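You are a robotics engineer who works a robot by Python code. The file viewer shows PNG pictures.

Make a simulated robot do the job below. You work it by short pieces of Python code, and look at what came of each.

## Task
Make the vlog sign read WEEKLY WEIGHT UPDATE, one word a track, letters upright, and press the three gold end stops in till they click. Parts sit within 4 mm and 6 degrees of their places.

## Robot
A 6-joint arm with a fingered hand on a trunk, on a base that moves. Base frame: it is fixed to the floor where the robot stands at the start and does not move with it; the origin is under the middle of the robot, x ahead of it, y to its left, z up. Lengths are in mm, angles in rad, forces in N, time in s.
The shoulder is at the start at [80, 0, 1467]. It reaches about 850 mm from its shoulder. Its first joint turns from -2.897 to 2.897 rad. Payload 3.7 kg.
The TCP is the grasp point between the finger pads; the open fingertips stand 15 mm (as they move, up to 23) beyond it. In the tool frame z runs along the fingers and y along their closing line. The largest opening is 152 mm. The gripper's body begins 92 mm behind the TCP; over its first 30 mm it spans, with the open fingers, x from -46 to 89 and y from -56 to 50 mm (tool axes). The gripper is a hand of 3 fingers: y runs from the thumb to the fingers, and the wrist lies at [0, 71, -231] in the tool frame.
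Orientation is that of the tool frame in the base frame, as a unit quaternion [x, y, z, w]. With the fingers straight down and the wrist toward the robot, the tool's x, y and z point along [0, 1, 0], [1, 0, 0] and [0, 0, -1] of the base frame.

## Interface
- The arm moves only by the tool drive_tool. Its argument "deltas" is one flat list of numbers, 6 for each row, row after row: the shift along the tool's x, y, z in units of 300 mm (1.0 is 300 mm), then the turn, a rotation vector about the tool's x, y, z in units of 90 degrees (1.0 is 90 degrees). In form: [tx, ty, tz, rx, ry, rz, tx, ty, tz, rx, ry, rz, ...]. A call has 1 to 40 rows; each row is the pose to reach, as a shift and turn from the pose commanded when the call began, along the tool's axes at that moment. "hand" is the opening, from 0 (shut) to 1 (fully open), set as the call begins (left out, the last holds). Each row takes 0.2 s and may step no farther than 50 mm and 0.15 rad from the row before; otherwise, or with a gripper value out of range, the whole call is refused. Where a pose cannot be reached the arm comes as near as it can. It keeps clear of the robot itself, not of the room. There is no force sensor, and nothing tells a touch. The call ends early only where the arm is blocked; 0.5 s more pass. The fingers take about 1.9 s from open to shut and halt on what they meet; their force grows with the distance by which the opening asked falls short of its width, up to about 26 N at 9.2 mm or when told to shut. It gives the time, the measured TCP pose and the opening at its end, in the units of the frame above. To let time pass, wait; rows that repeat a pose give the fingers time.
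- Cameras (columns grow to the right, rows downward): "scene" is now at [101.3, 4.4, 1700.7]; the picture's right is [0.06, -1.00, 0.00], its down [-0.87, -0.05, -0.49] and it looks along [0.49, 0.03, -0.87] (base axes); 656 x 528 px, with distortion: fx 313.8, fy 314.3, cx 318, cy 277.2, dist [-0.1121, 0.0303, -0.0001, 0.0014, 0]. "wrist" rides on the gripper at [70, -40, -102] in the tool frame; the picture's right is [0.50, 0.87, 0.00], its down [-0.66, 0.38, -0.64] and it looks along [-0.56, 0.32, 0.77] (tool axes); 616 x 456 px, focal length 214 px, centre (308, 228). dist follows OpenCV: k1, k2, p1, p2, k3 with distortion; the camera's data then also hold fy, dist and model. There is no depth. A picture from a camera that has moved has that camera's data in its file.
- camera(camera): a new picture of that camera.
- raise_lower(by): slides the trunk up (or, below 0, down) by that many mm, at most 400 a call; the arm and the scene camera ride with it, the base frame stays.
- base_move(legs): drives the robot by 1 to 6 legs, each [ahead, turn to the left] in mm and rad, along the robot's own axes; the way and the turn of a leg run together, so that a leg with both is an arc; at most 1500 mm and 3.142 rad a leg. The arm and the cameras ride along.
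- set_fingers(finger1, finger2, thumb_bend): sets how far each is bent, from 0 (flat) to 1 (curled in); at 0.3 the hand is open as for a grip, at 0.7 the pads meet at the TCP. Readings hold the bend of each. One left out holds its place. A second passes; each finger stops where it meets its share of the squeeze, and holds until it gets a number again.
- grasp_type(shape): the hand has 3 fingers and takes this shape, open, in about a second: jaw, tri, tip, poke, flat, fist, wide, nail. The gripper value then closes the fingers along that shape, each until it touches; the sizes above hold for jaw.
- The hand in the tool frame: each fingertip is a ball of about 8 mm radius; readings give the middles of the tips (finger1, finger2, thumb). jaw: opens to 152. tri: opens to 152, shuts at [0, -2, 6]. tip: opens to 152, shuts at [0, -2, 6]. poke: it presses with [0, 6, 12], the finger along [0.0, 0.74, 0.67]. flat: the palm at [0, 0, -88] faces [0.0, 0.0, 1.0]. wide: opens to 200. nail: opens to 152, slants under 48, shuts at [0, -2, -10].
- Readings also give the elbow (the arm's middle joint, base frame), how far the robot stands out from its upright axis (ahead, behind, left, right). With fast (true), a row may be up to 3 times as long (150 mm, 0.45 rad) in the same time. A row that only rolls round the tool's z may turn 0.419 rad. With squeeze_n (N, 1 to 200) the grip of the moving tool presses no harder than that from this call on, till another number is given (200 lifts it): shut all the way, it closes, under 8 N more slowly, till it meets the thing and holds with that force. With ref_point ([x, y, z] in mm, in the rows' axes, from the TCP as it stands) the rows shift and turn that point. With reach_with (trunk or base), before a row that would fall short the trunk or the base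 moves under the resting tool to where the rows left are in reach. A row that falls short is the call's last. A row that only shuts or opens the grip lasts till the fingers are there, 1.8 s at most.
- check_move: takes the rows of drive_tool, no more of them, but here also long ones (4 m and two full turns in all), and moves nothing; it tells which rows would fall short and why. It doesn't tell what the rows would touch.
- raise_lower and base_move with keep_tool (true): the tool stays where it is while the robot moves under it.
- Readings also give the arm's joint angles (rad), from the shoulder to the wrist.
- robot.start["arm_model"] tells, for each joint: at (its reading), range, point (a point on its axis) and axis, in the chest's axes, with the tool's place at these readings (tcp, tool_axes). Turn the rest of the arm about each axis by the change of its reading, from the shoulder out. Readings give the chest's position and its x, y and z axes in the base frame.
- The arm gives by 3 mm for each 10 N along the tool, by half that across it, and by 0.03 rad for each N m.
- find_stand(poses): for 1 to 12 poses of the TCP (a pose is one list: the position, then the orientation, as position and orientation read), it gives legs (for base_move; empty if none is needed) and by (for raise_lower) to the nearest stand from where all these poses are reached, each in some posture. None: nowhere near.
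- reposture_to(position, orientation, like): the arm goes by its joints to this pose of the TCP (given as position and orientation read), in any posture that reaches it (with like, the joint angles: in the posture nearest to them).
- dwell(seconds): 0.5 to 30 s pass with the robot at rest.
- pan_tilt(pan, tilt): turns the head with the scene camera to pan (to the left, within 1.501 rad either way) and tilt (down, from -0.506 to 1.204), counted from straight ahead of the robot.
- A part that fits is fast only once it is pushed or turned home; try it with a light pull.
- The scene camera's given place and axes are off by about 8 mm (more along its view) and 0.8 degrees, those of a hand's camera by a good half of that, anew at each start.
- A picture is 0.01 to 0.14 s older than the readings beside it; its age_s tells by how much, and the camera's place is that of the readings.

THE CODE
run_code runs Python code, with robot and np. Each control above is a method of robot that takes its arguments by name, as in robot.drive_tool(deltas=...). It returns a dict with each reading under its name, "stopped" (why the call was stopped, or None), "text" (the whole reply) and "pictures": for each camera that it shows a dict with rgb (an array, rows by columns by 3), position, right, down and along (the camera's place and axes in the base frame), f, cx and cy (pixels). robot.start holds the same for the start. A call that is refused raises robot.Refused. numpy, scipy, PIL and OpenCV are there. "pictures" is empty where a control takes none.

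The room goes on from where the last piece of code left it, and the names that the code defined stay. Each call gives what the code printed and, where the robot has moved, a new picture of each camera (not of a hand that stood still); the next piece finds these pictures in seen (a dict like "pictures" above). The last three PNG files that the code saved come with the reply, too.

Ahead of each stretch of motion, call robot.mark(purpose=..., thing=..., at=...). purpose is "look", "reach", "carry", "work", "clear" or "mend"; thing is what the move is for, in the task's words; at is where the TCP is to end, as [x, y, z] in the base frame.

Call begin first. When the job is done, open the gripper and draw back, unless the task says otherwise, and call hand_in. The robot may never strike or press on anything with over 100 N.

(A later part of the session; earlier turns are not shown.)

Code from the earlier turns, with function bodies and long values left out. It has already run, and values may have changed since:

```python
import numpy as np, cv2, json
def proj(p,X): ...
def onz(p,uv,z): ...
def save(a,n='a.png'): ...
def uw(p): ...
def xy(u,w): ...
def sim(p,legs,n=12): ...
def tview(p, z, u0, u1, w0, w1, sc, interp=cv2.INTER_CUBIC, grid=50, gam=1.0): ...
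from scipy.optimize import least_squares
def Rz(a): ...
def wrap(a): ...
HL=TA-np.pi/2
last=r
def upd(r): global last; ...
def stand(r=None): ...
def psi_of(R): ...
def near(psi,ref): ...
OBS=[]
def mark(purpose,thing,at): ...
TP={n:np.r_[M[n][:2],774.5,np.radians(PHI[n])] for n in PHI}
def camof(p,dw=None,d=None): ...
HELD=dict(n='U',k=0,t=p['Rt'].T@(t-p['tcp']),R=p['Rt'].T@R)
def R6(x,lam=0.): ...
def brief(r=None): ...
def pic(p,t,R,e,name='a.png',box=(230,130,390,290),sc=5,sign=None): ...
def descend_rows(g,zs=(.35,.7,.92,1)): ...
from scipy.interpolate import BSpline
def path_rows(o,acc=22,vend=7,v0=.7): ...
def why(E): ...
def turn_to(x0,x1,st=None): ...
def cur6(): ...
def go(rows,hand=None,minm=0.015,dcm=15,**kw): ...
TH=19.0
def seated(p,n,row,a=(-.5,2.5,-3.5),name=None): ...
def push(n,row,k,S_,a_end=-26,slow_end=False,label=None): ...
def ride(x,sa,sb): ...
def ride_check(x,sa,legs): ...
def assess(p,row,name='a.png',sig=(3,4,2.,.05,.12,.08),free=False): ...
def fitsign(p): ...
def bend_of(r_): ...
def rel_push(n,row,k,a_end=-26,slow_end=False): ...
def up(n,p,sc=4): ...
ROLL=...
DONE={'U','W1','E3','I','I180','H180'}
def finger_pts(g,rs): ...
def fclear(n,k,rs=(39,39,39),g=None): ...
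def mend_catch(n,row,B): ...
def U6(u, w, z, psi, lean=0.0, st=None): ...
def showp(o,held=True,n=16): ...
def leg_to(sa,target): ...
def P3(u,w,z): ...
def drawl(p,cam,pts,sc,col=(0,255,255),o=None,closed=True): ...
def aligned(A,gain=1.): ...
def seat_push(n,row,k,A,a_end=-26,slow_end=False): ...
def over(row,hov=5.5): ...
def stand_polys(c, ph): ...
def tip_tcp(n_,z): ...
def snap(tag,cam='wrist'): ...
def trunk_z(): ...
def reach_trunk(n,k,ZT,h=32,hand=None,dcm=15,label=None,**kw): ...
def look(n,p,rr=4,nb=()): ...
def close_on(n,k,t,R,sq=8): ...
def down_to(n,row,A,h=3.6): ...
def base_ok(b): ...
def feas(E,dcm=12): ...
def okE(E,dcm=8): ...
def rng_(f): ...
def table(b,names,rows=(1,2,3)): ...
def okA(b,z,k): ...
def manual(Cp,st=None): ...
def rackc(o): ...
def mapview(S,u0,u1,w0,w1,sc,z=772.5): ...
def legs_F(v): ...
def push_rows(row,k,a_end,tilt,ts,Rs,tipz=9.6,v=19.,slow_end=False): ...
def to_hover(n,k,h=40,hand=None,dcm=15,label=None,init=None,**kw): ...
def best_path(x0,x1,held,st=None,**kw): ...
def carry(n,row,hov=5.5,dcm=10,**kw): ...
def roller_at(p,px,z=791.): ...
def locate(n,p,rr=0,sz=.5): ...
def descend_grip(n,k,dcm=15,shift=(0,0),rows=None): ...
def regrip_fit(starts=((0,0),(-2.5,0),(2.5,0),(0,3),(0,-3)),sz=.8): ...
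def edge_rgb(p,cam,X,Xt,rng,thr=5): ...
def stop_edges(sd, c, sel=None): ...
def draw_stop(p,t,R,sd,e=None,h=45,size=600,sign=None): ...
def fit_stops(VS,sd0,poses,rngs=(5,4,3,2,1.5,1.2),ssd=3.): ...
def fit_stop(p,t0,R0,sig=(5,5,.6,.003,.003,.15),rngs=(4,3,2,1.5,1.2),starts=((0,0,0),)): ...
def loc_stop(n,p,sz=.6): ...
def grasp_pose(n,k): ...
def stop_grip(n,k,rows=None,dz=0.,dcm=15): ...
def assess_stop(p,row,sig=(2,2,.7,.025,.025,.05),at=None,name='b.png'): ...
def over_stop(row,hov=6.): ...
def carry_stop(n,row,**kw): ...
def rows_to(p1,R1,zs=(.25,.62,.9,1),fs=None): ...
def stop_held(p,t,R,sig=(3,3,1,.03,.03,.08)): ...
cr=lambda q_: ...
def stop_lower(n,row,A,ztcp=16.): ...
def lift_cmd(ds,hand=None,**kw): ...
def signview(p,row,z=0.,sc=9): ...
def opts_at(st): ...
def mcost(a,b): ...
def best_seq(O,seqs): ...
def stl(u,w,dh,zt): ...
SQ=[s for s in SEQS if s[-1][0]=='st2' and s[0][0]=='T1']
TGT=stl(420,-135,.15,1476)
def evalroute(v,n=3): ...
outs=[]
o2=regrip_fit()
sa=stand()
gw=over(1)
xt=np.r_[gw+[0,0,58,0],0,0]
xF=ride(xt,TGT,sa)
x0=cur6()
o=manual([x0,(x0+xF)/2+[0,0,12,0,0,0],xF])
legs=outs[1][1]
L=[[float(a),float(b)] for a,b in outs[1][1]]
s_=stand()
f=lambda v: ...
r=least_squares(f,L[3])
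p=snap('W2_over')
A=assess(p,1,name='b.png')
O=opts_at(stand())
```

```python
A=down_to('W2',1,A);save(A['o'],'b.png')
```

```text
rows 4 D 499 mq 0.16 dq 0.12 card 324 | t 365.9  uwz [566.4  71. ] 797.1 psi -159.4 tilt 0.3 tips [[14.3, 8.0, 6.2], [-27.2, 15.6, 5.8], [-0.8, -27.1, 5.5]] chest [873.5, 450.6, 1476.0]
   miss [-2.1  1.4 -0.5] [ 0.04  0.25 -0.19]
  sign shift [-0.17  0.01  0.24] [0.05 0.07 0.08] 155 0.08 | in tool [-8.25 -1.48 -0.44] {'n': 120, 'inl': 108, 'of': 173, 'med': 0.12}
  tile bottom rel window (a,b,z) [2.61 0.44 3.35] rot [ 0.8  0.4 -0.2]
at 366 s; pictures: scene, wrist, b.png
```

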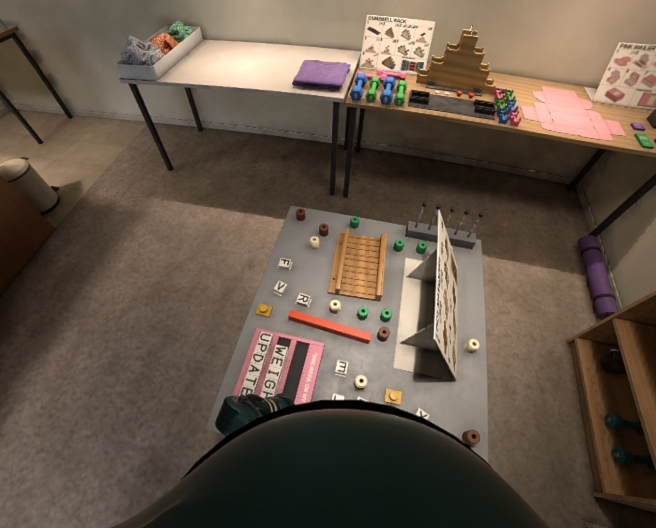

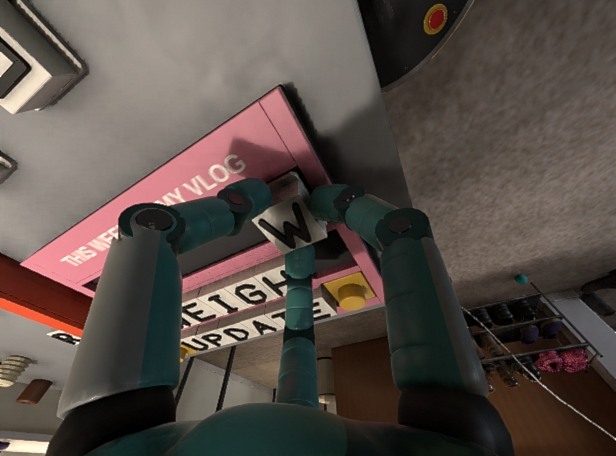

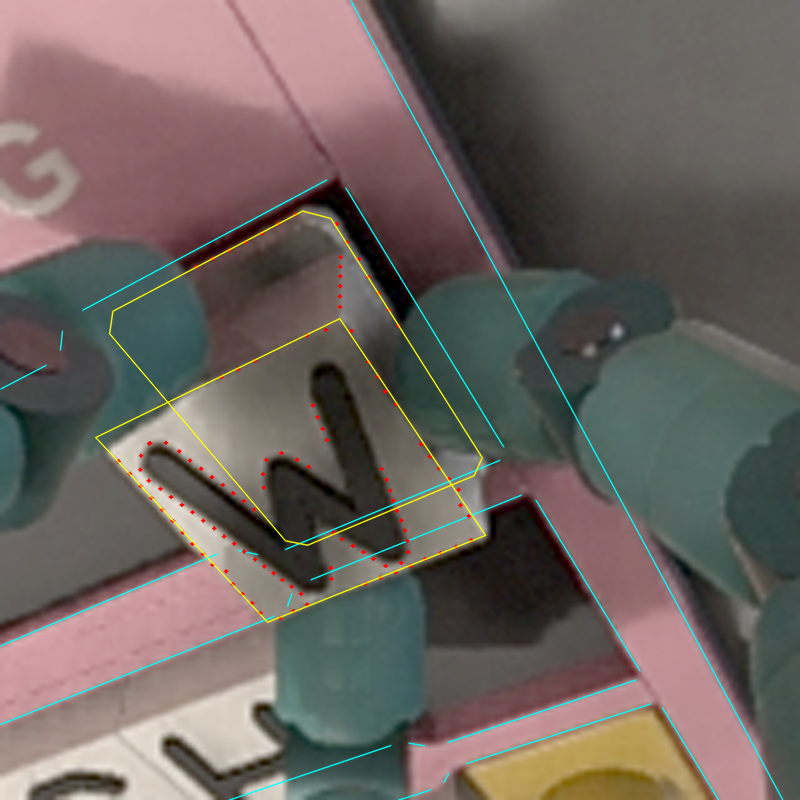

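```python
Pp=seat_push('W2',1,120,A)
```

```text
rows 3 D 506 mq 0.30 dq 0.02 card 339 | t 366.8  uwz [567.8  71.1] 790.0 psi -159.5 tilt 0.2 tips [[14.3, 8.0, 6.2], [-27.2, 15.6, 5.8], [-0.8, -27.1, 5.5]] chest [873.7, 450.4, 1476.0]
   miss [1.5 0.  0.3] [-0.07 -0.09 -0.16]
  sign shift [ 0.8  -0.85  1.03] [-0.05  0.1  -0.02] 150 0.1 | in tool [-8.43 -1.41 -0.16] {'n': 108, 'inl': 91, 'of': 173, 'med': 0.09}
  tile bottom rel window (a,b,z) [ 1.06 -0.42 -4.71] rot [ 0.1  1.  -0.1]
  expected depth -4.1
t 368.2  uwz [567.5  71. ] 790.2 psi -159.5 tilt 0.2 tips [[33.4, 18.5, 5.6], [-33.4, 20.3, 6.9], [0.3, -38.3, 6.6]] chest [873.6, 450.5, 1476.0]
  seat W2 top [-1.68  0.46 11.01] rot [ 0.  0. -0.] {'n': 157, 'inl': 145, 'of': 173, 'med': 0.08}
push [  0.     1.   513.55   0.27] rows 7 D 514 mq 0.27 dq 0.11 card 318 | t 369.9  uwz [572.2 135. ] 801.4 psi -160.2 tilt 13.7 tips [[33.4, 18.5, 5.6], [-33.4, 20.3, 6.9], [0.3, -38.3, 6.6]] chest [873.7, 450.4, 1476.0]
   miss [ 0.8 -1.2  1. ] [ 0.27 -0.05  0.05]
  pushed W2 [-43.24   0.03  11.23] [ 0.5 -0.3 -2.5] {'n': 139, 'inl': 111, 'of': 173, 'med': 0.09}
at 370 s; pictures: scene, wrist, b.png, c.png
```

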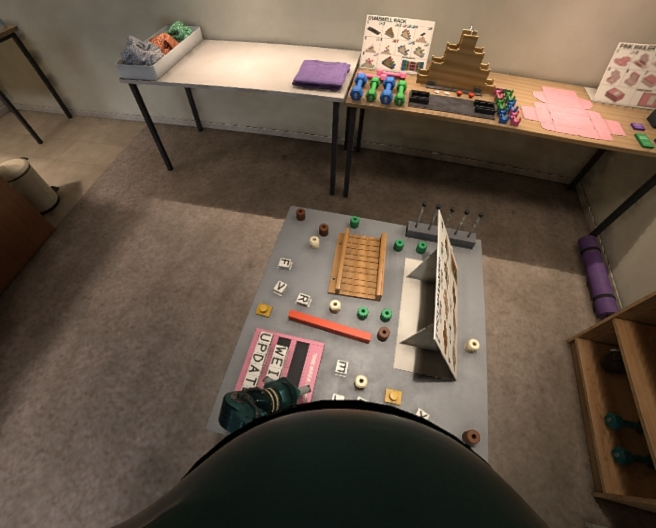

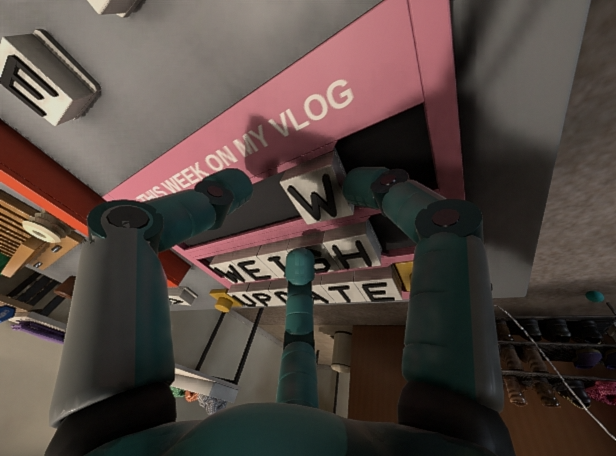

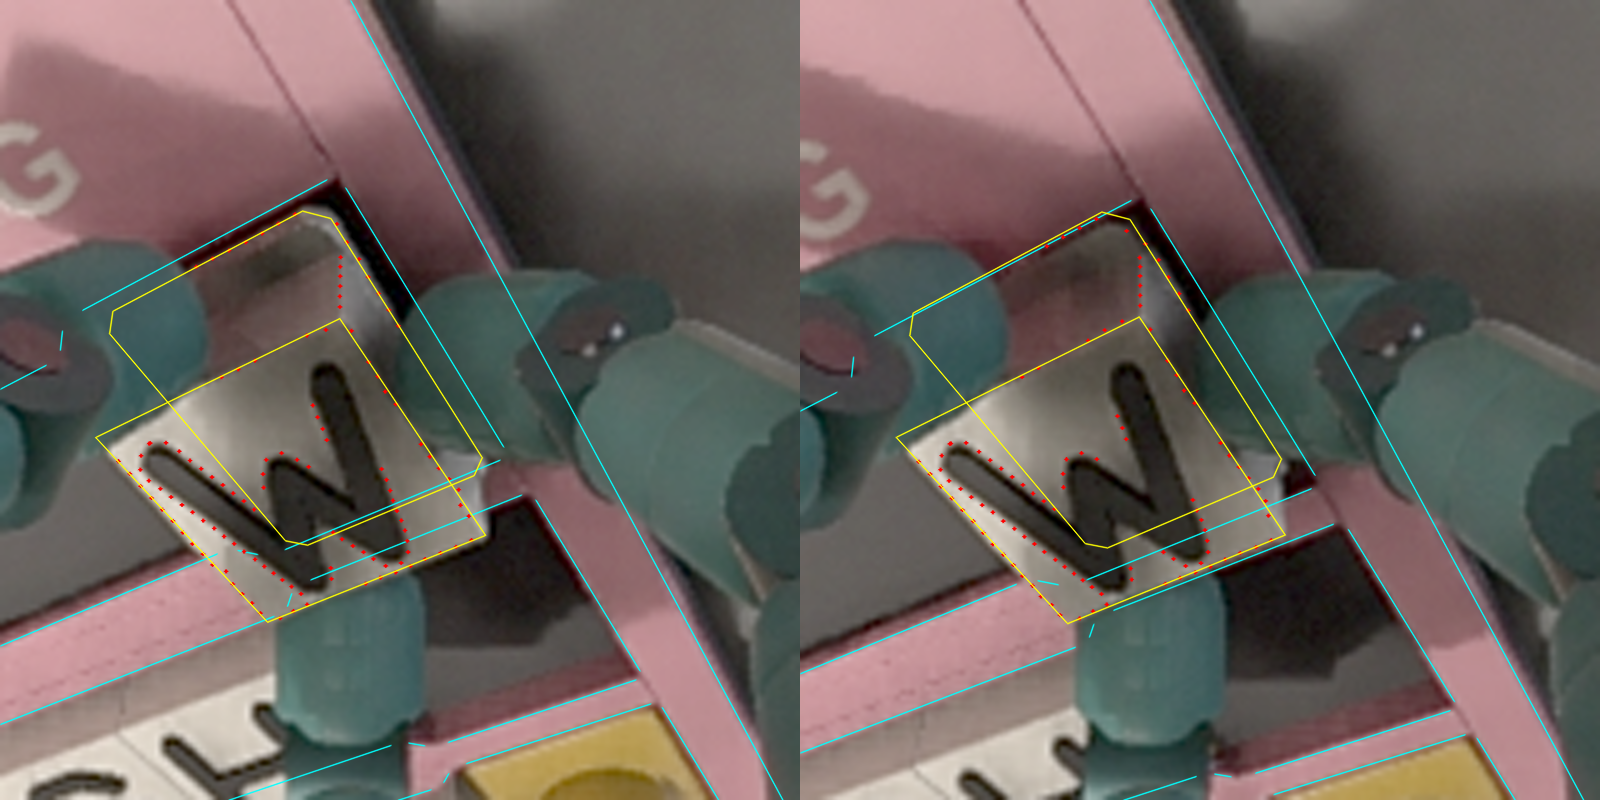

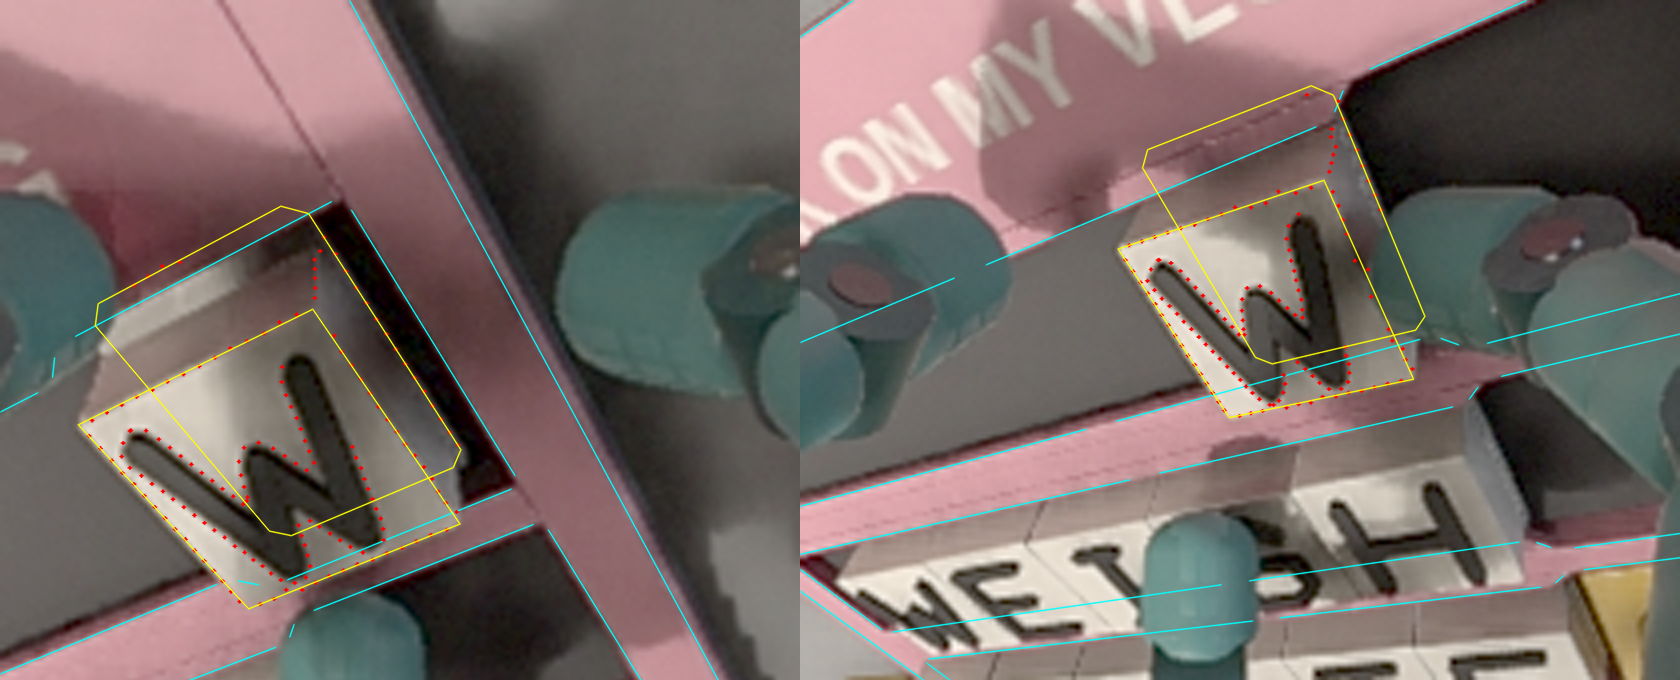

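```python
for n in ('T1','E1','E2','K','L','Y'): print(n,fclear(n,0))
print(fclear('st1',120,(24,24,24)))
S=snap('s','scene');im=mapview(S,60,560,0,420,2.4)
def drawf(im,n,k,u0,w1,sc,rs=(39,39,39),g=None):
    g=grasp_pose(n,k) if g is None else g
    for X in finger_pts(g,rs):
        for j in (0,4):
            q_=uw(X[j]);cv2.circle(im,(int((w1-q_[1])*sc),int((q_[0]-u0)*sc)),int(10*sc),(255,0,255) if j==0 else (255,200,0),1)
drawf(im,'T1',0,60,420,2.4);drawf(im,'E1',0,60,420,2.4)
pw=[q_ for q_ in OBS if q_['tag']=='W2_over'][0]
im2=tview(dict(camof(pw),rgb=pw['rgb']),772.5,300,560,0,420,2.4,grid=100,gam=.7)
save(im,'a.png');save(im2,'b.png')
```

```text
T1 [(np.float64(14.5), 'roller378,86'), (np.float64(-8.0), 'roller377,228'), (np.float64(29.8), 'st1')]
E1 [(np.float64(46.7), 'bar'), (np.float64(20.3), 'roller377,228'), (np.float64(4.0), 'sign')]
E2 [(np.float64(54.1), 'T1'), (np.float64(37.4), 'Y'), (np.float64(91.7), 'roller378,86')]
K [(np.float64(68.0), 'roller53,147'), (np.float64(69.1), 'E2'), (np.float64(36.5), 'roller53,147')]
L [(np.float64(47.2), 'sign'), (np.float64(33.1), 'E1'), (np.float64(-9.2), 'T1')]
Y [(np.float64(20.5), 'E2'), (np.float64(49.2), 'st1'), (np.float64(46.9), 'K')]
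[(np.float64(50.3), 'E2'), (np.float64(36.6), 'roller377,228'), (np.float64(48.5), 'Y')]
at 370 s; pictures: a.png, b.png
```

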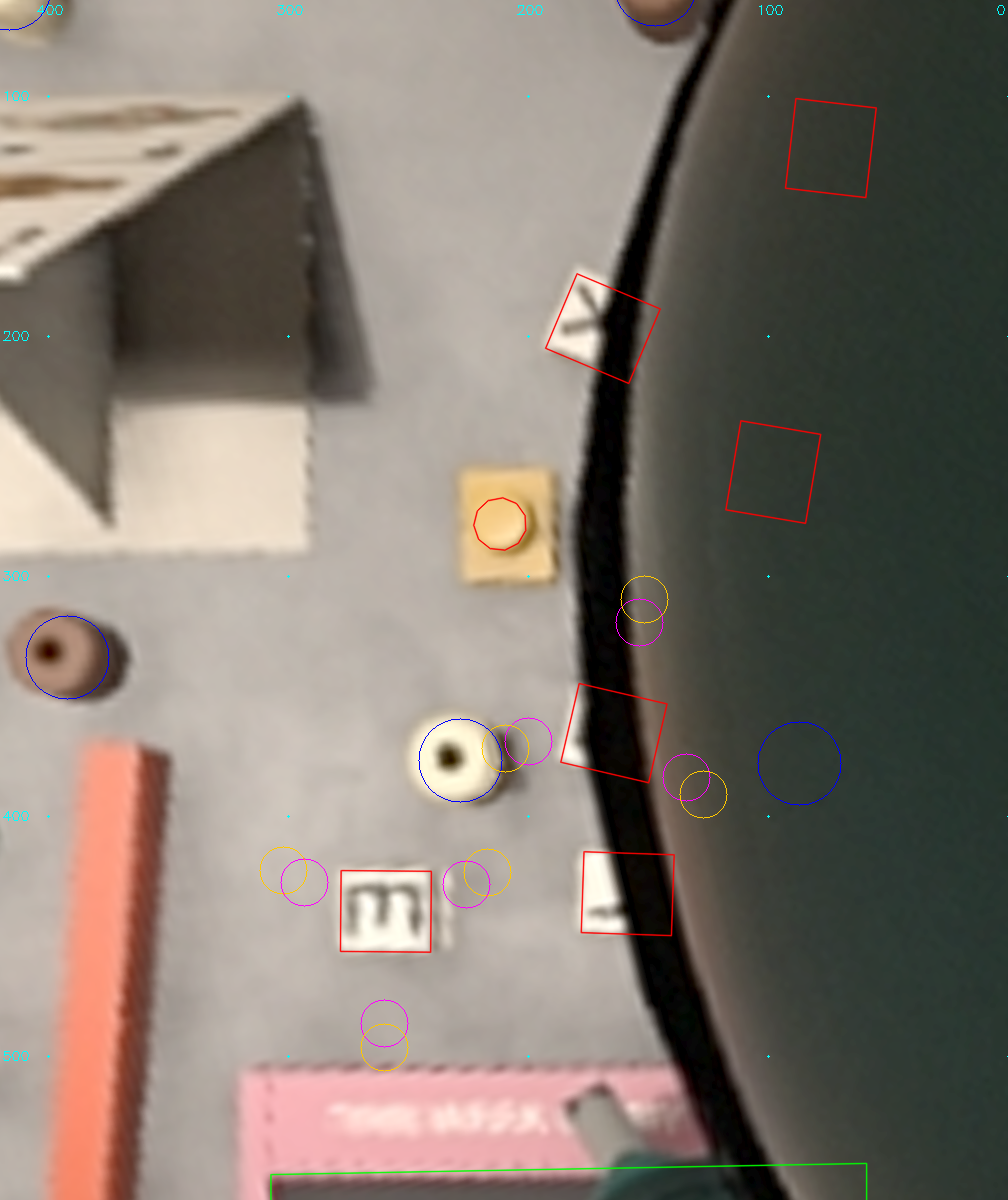

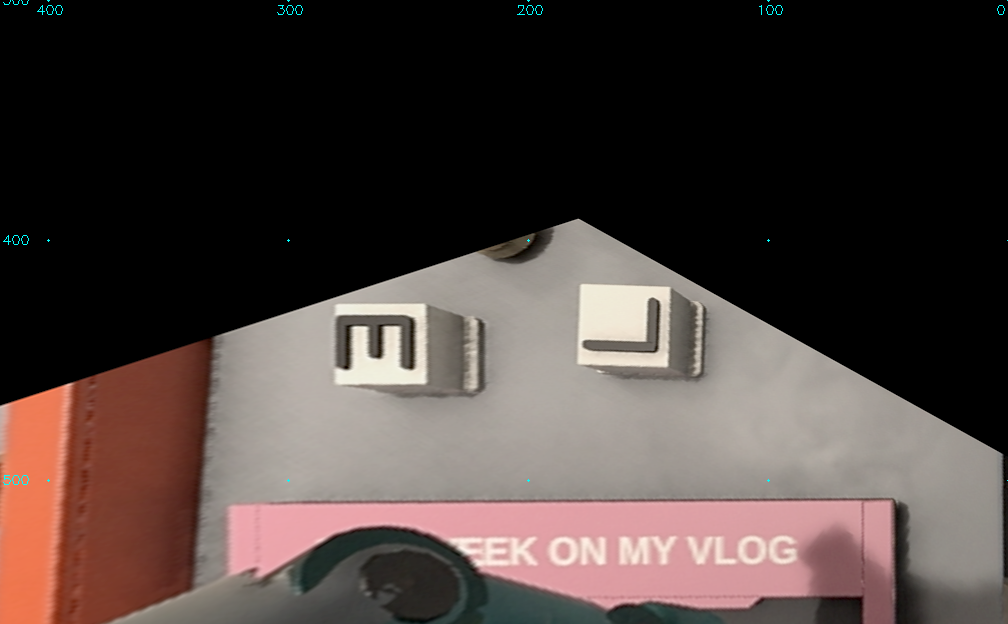

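```python
p=to_hover('T1',0,h=42);info=look('T1',p,rr=4,nb=('L',))
save(cv2.resize((255*(p['rgb'][40:330,130:520]/255.)**.7).astype(np.uint8),None,fx=4,fy=4,interpolation=cv2.INTER_CUBIC),'b.png')
```

```text
T 7 pen 0.0 card 138 col 41 mq 0.32 D 513 tilt 14 turn -44
rows 9 D 504 mq 0.33 dq 0.18 card 138 | t 372.2  uwz [355.6 162.2] 814.1 psi 156.3 tilt 0.6 tips [[33.4, 18.5, 5.6], [-33.4, 20.3, 6.9], [0.3, -38.3, 6.6]] chest [873.7, 450.5, 1476.0]
   miss [-1.8  0.7 -0.9] [-0.54 -0.22  0.14]
   T1 uw [365.9 164.8] yaw 155.8 z 772.8 moved [ 0.5 -0.5] -0.4 71 91 0.14
   L uw [433.8 159.5] yaw 166.6 z 772.2 moved [ 1.4 -1.1] -0.8 27 30 0.14
at 372 s; pictures: scene, wrist, a.png, b.png
```

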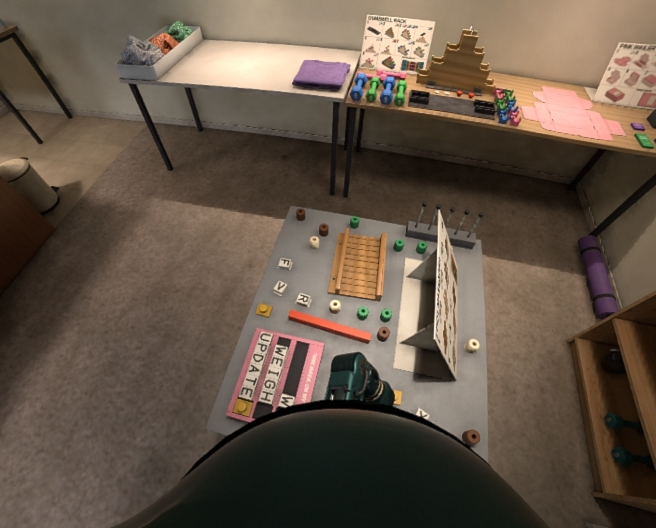

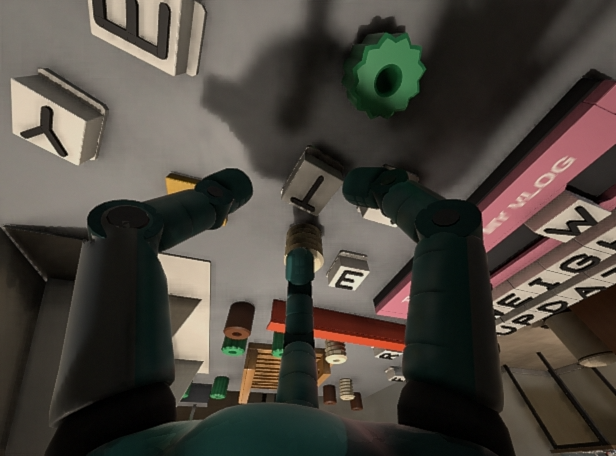

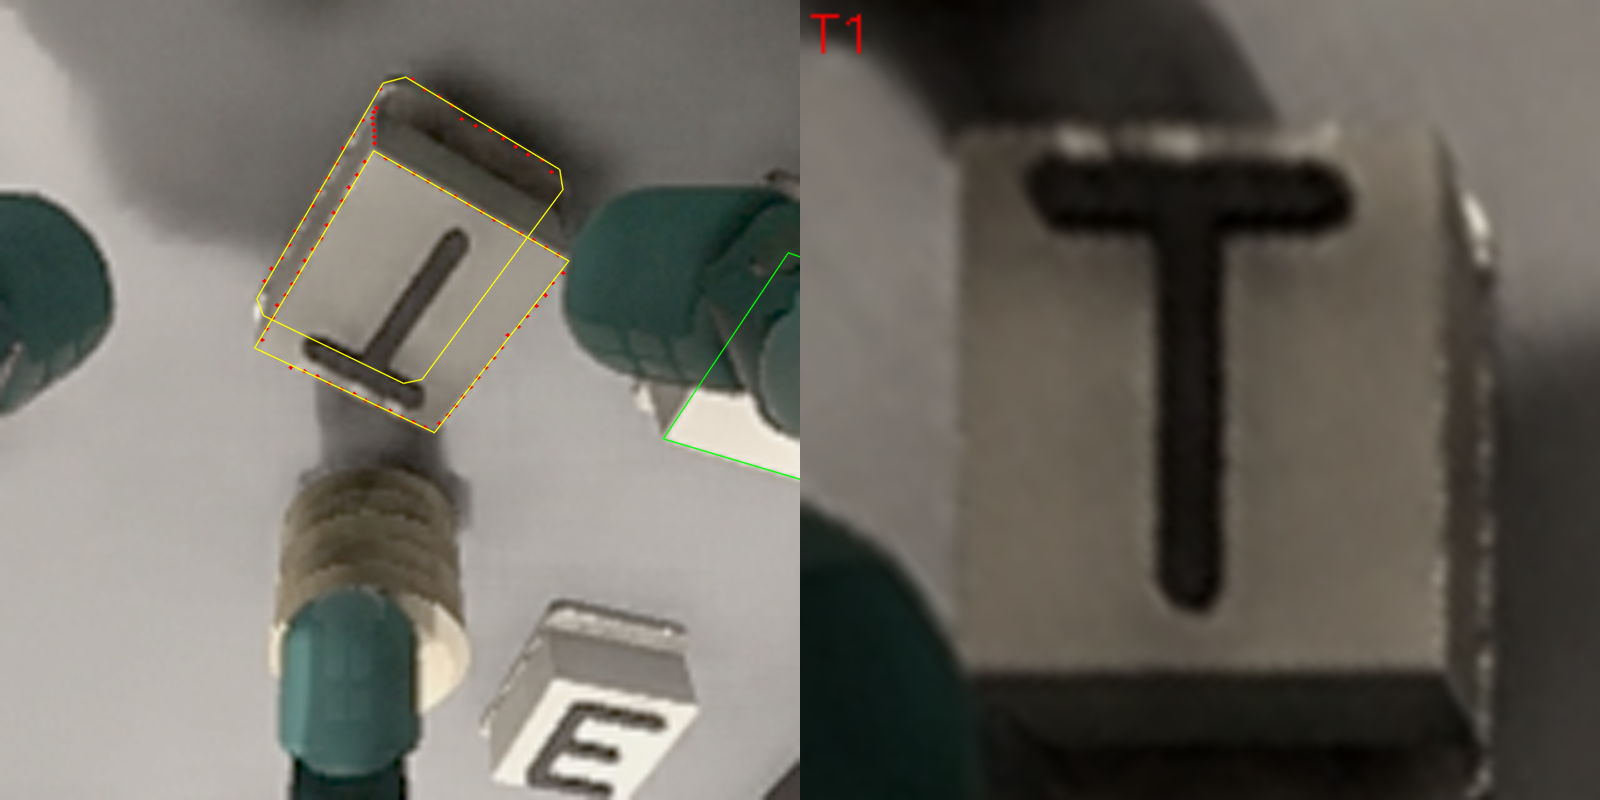

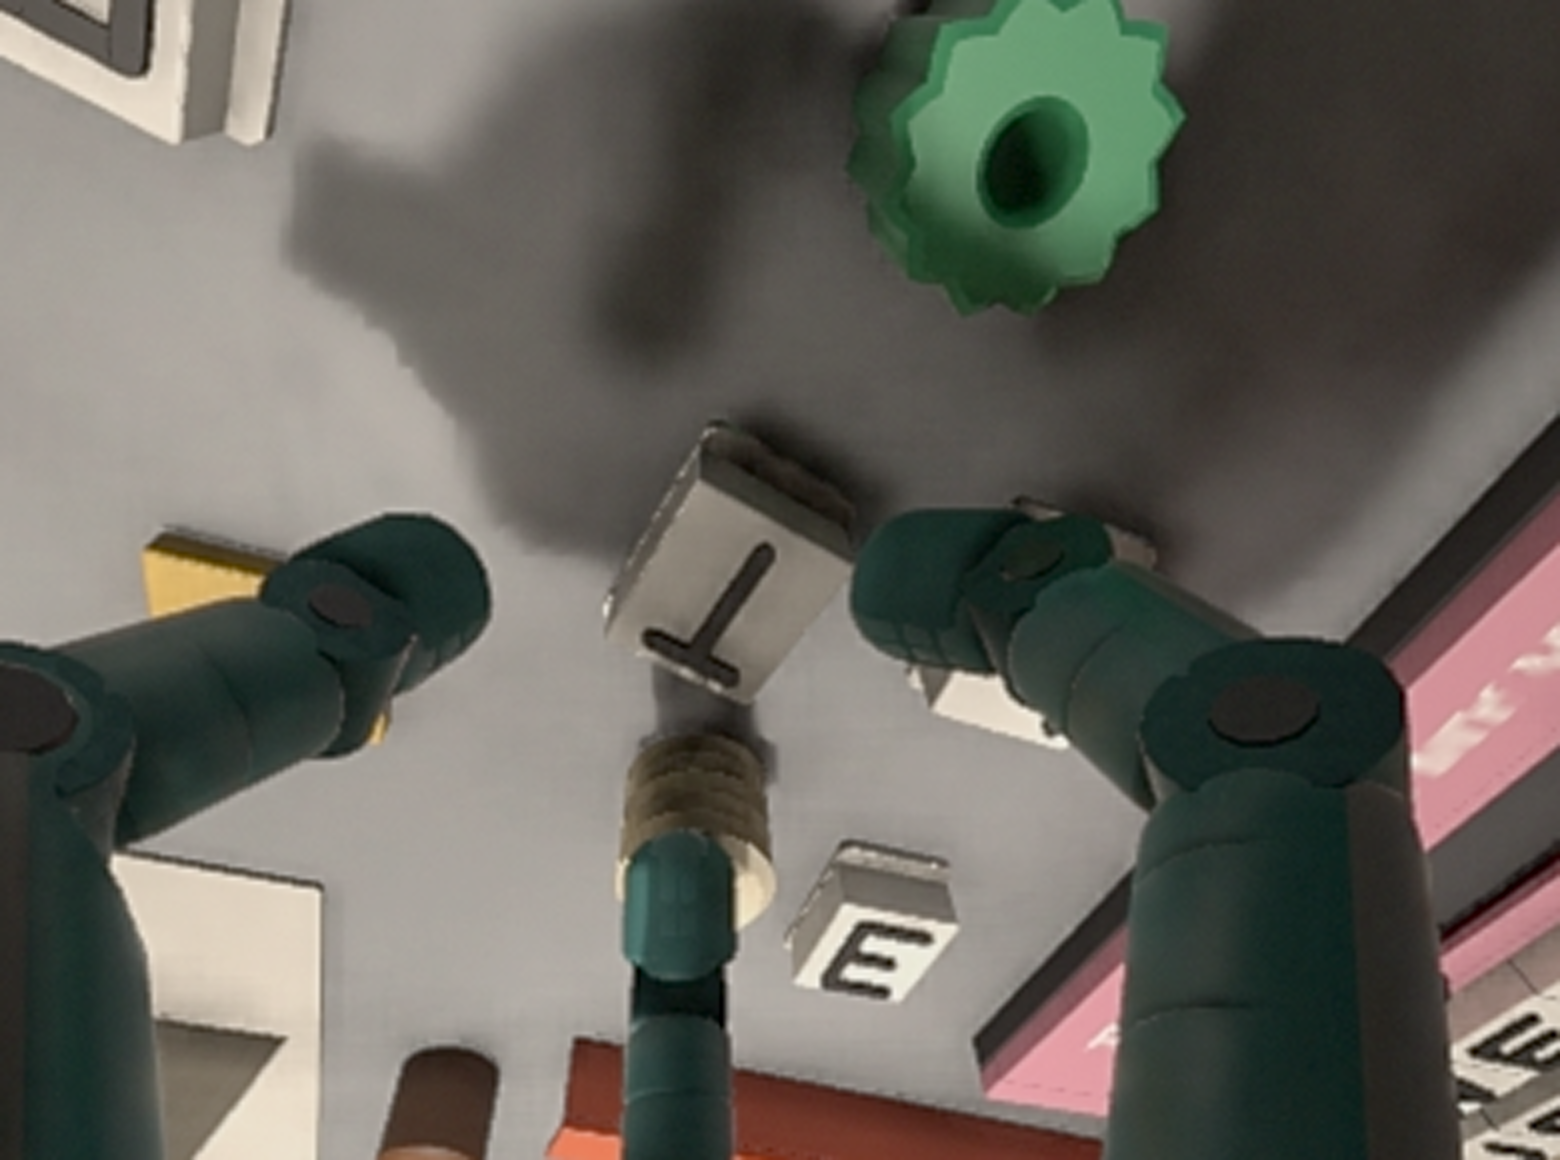

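```python
cam=camof(p);th=np.linspace(0,2*np.pi,721)
def ring(c,r_,z): return np.c_[xy(*c)[0]+r_*np.cos(th),xy(*c)[1]+r_*np.sin(th),np.full(len(th),z)]
cv=lambda a:np.array(a,float)/5+[230,130]-.4
base_pts=cv([(372,467),(330,473),(415,475),(297,495),(447,497)])
top_pts=cv([(268,650),(471,652),(440,703),(452,606),(420,715)])
def rs(v):
    B=proj(cam,ring(v[:2],v[2],753.3));T_=proj(cam,ring(v[:2],v[2],v[3]))
    return np.r_[[np.linalg.norm(B-a,axis=1).min() for a in base_pts],[np.linalg.norm(T_-a,axis=1).min() for a in top_pts]]
so=least_squares(rs,[377,228,17,791]);print(so.x.round(1),so.fun.round(2))
box=(265,200,345,290);sc=11
im=cv2.resize((255*(p['rgb'][box[1]:box[3],box[0]:box[2]]/255.)**.6).astype(np.uint8),None,fx=sc,fy=sc,interpolation=cv2.INTER_CUBIC)
for z in (753.3,so.x[3]): cv2.polylines(im,[(((proj(cam,ring(so.x[:2],so.x[2],z))-box[:2]+.5)*sc)*16).astype(np.int32)],True,(255,0,0),1,cv2.LINE_AA,4)
# finger outlines
box2=(70,150,280,290);s2=5
im2=cv2.resize((255*(p['rgb'][box2[1]:box2[3],box2[0]:box2[2]]/255.)**.45).astype(np.uint8),None,fx=s2,fy=s2,interpolation=cv2.INTER_CUBIC)
X=finger_pts(np.r_[p['tcp'],psi_of(p['Rt'])],(38.3,38.3,38.3))[2]
for j,rad in ((0,8),(2,9),(4,10)):
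    c=X[j];d=c-cam['position'];d/=np.linalg.norm(d);e1=np.cross(d,[0,0,1.]);e1/=np.linalg.norm(e1);e2=np.cross(d,e1)
    cv2.polylines(im2,[(((proj(cam,c+rad*(np.outer(np.cos(th),e1)+np.outer(np.sin(th),e2)))-box2[:2]+.5)*s2)*16).astype(np.int32)],True,(255,255,0),1,cv2.LINE_AA,4)
cvs=np.zeros((990,880+1050,3),np.uint8);cvs[:,:880]=im;cvs[:700,880:]=im2;save(cvs,'a.png')
print(uw(onz(cam,(387,79),791))[0])
```

```text
[380.  231.6  19.3 785.5] [0.05 0.19 0.02 0.16 0.15 0.17 0.7  0.04 0.68 0.56]
[378.22626819  84.6140571 ]
at 372 s; pictures: a.png
```

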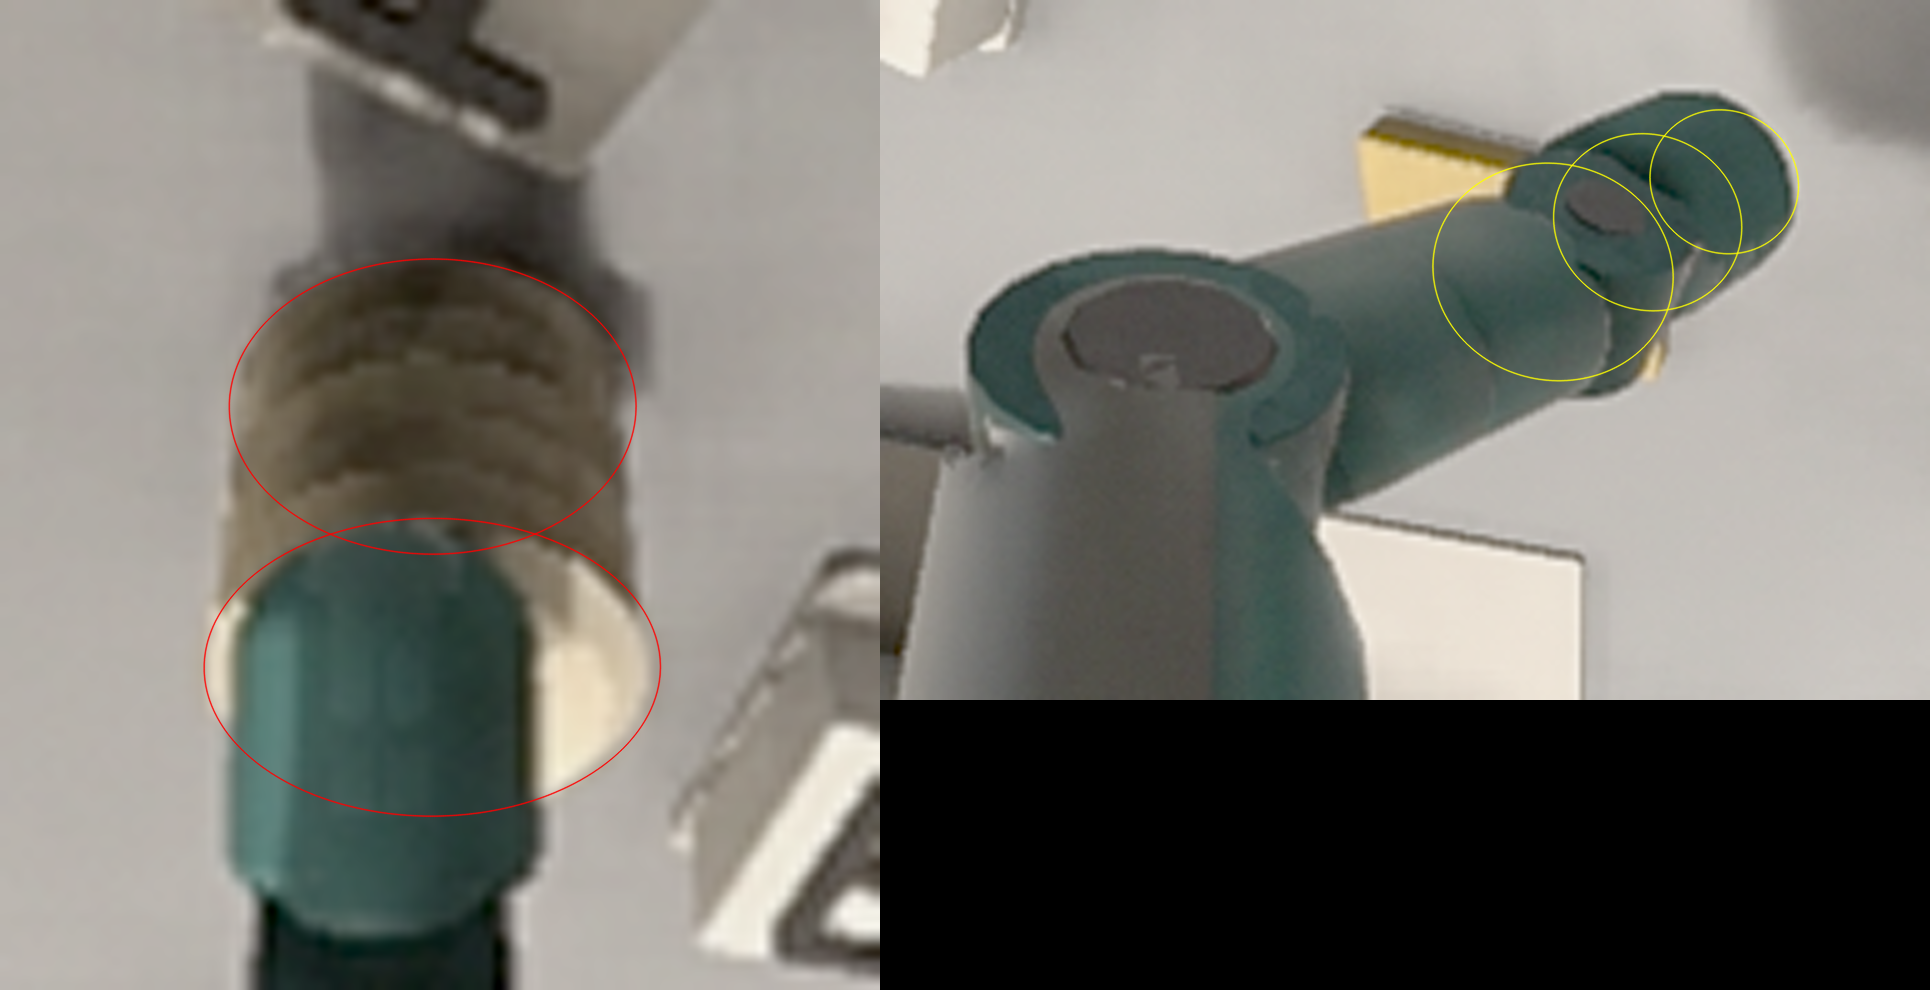

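```python
ROLL[1]=[380,231];ROLL[0]=[378.3,85.5]
g=grasp_pose('T1',0);Rg=Rz(TP['T1'][3]);g[:3]+=Rg@[1.5,-1.4,0]
print(uw(g),np.linalg.norm(uw(g)-ROLL[1]),fclear('T1',0,(36,36,36),g))
go(descend_rows(g,(.22,.52,.76,.92,1)),hand=.368)
p=snap('T1_chk');t,R,e,info=locate('T1',p,sz=1.2);tt=p['Rt'].T@(t-p['tcp']);print(tt);pic(p,t,R,e,'a.png')
```

```text
[356.97764332 161.25127496] 73.45007522956728 [(np.float64(16.1), 'roller378,85'), (np.float64(0.1), 'roller380,231'), (np.float64(31.7), 'st1')]
rows 5 D 527 mq 0.49 dq 0.07 card 140 | t 373.7  uwz [357.2 161.8] 773.7 psi 156.1 tilt 0.4 tips [[30.8, 18.2, 6.0], [-30.9, 17.2, 5.8], [-0.2, -35.8, 6.5]] chest [873.6, 450.6, 1476.0]
   miss [ 0.2 -0.6  0.7] [0.35 0.09 0.27]
   T1 uw [365.9 164.9] yaw 155.8 z 773.4 moved [-0.  -0.1] -0.0 63 82 0.17
[-1.04233116  9.13052116  0.28732775]
at 374 s; pictures: scene, wrist, a.png
```

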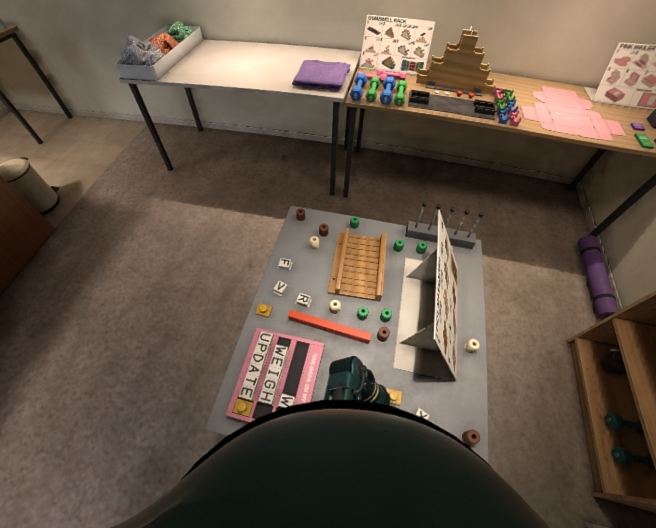

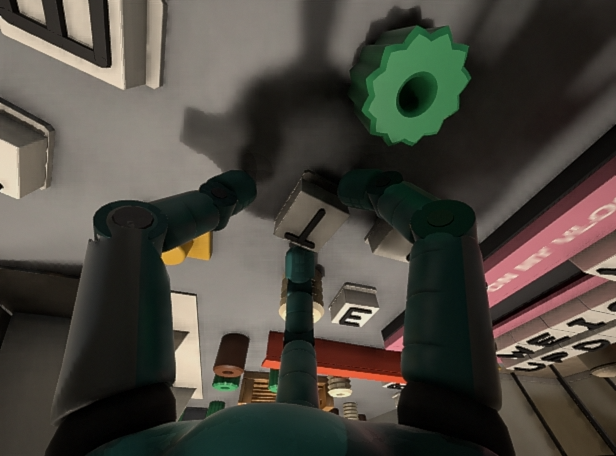

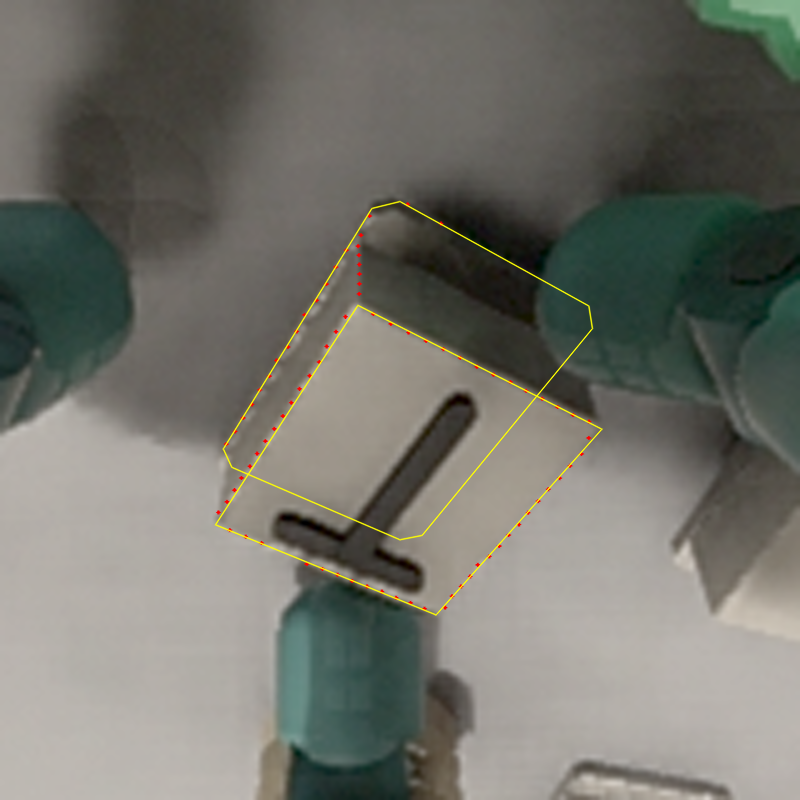

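```python
descend_grip('T1',0,rows=False);print(HELD['ok'],last['fingertips'])
```

```text
T1 uw [365.9 164.9] yaw 155.8 z 773.4 moved [-0.  0.] 0.0 63 81 0.19
   in hand: ahead 9.1 side -1.0 z 0.3 letter 55
t 375.0  uwz [357.3 161.3] 773.5 psi 156.1 tilt 0.4 tips [[25.1, 15.3, 6.6], [-24.4, 13.9, 5.8], [0.4, -17.2, 3.5]] chest [873.7, 450.6, 1476.0]
t 375.9  uwz [357.2 161.5] 773.6 psi 156.1 tilt 0.4 tips [[26.1, 15.2, 6.8], [-24.6, 14.3, 6.5], [0.3, -16.4, 5.1]] chest [873.6, 450.5, 1476.0]
held [ 0.22  8.2  -0.28] ahead 8.2 moved [ 1.  -1.5  0.5] [ 0.   0.2 -0.6] {'n': 117, 'inl': 101, 'of': 149, 'med': 0.12} r [30.2 28.5 16.4] rc 13.9
True [[26.1, 15.2, 6.8], [-24.6, 14.3, 6.5], [0.3, -16.4, 5.1]]
at 376 s; pictures: scene, wrist, a.png
```

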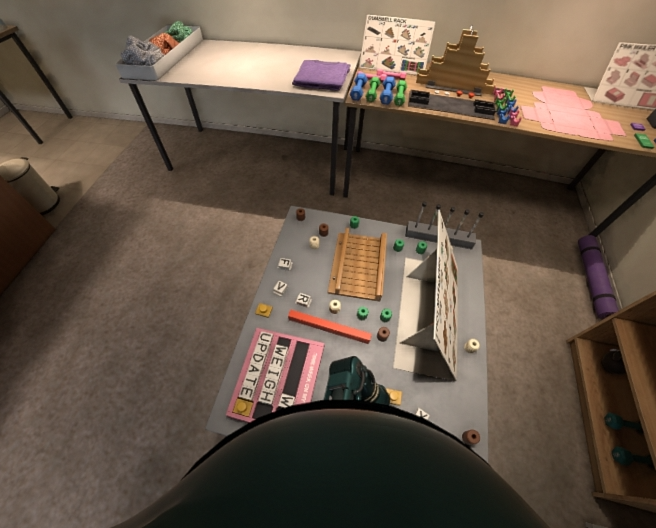

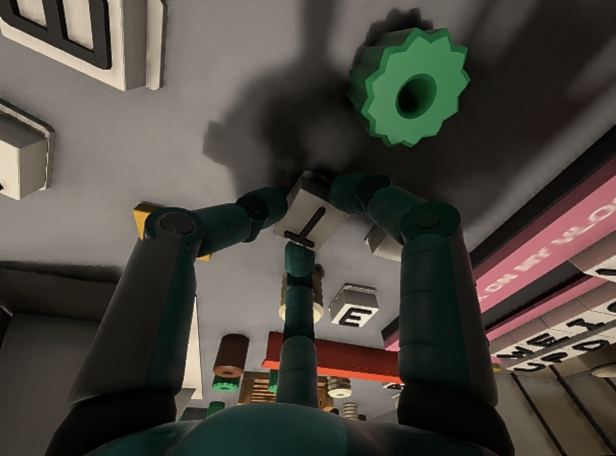

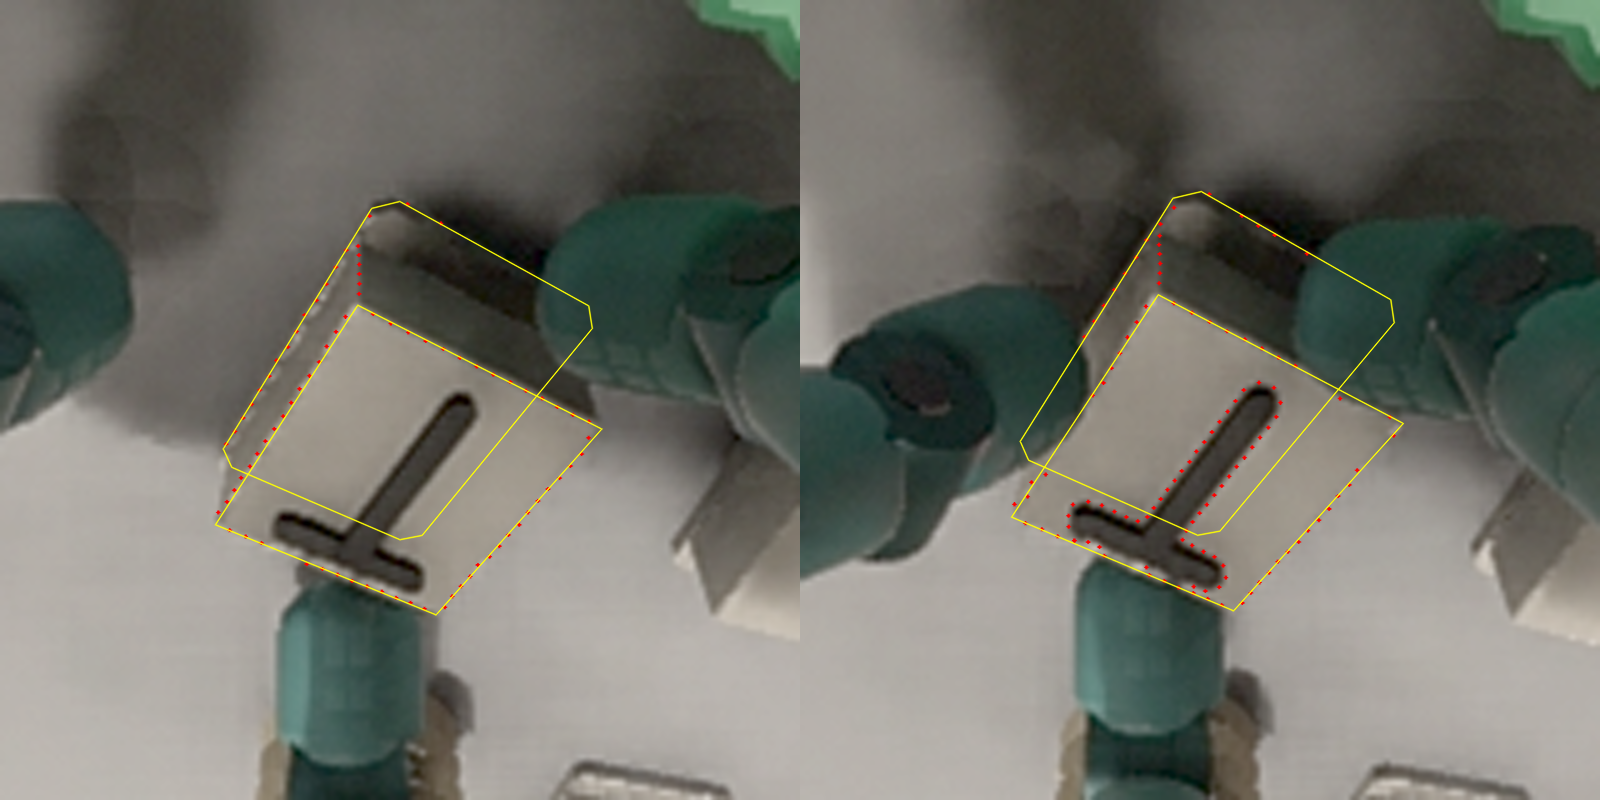

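```python
def lowclear(o,held=True,hh=20.):
    X=BSpline(o['kn'],o['Cp'],2)(np.linspace(0,1,80));out=[]
    for x in X:
        R=R6(x);pts=[(x[:3]+R@(HELD['t']+HELD['R']@np.array([a,b,-TH])),0) for a in (-17,0,17) for b in (-23,0,23)] if held and HELD['n'][:2]!='st' else ([(x[:3]+R@(HELD['t']+HELD['R']@np.array([a,b,0])),0) for a in (-20,0,20) for b in (-24,0,24)] if held else [])
        pts+=[(x[:3]+R@np.array(t_),9) for t_ in last['fingertips']]
        P_=np.array([a for a,_ in pts]);rad=np.array([b for _,b in pts]);Q=uw(P_)
        c=[((np.hypot(np.maximum(np.linalg.norm(Q-r_,axis=1)-19,0),np.maximum(P_[:,2]-791,0))-rad).min(),'roller%d,%d'%tuple(r_)) for r_ in ROLL]
        for m,po in TP.items():
            if m in DONE or (held and m==HELD['n']): continue
            c.append(((np.hypot(np.maximum(np.linalg.norm(P_[:,:2]-po[:2],axis=1)-25,0),np.maximum(P_[:,2]-(773 if m[:2]!='st' else 777),0))-rad).min(),m))
        out.append(min(c))
    m=min(out);return round(m[0],1),m[1]
x0=cur6();g=turn_to(x0,over(2));o=best_path(x0,g,True);showp(o,True,14);print(lowclear(o))
```

```text
T 11 pen 0.0 card 143 col 40 mq 0.06 D 528 tilt 13 turn -76
[357. 161.] 774 psi 156 tilt 0 [ 0.14 -0.09  1.29 -0.69 -1.43 -1.16] D 527 dc 152 col 85 elz 1133 r 234
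[362. 160.] 811 psi 155 tilt 0 [ 0.13 -0.15  1.5  -0.67 -1.56 -1.22] D 493 dc 143 col 67 elz 1133 r 232
[375. 157.] 830 psi 150 tilt 2 [ 0.08 -0.18  1.61 -0.63 -1.68 -1.16] D 473 dc 150 col 56 elz 1134 r 228
[398. 152.] 834 psi 143 tilt 4 [ 0.01 -0.2   1.65 -0.56 -1.77 -0.99] D 465 dc 170 col 49 elz 1135 r 222
[426. 146.] 834 psi 135 tilt 7 [-0.08 -0.22  1.67 -0.46 -1.84 -0.77] D 460 dc 195 col 43 elz 1135 r 217
[458. 139.] 834 psi 128 tilt 10 [-0.19 -0.23  1.69 -0.33 -1.89 -0.53] D 457 dc 221 col 40 elz 1136 r 214
[494. 132.] 834 psi 120 tilt 13 [-0.31 -0.23  1.7  -0.19 -1.92 -0.26] D 455 dc 249 col 41 elz 1136 r 213
[526. 120.] 833 psi 112 tilt 13 [-0.42 -0.22  1.69 -0.04 -1.94 -0.01] D 457 dc 277 col 46 elz 1135 r 217
[555. 104.] 832 psi 105 tilt 12 [-0.52 -0.2   1.66  0.11 -1.94  0.23] D 462 dc 304 col 54 elz 1134 r 225
[580.  90.] 831 psi 97 tilt 10 [-0.59 -0.16  1.62  0.24 -1.94  0.43] D 470 dc 322 col 66 elz 1134 r 237
[600.  81.] 830 psi 91 tilt 6 [-0.63 -0.11  1.56  0.35 -1.93  0.6 ] D 480 dc 332 col 79 elz 1133 r 252
[616.  75.] 828 psi 85 tilt 3 [-0.65 -0.06  1.49  0.43 -1.92  0.73] D 494 dc 334 col 92 elz 1133 r 269
[625.  72.] 818 psi 81 tilt 1 [-0.66 -0.02  1.39  0.48 -1.87  0.78] D 510 dc 335 col 96 elz 1134 r 279
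[628.  71.] 799 psi 80 tilt 0 [-0.66  0.01  1.28  0.48 -1.8   0.77] D 528 dc 335 col 100 elz 1135 r 282
(np.float64(16.6), 'roller380,231')
at 376 s; pictures: none, as the robot has not moved
```

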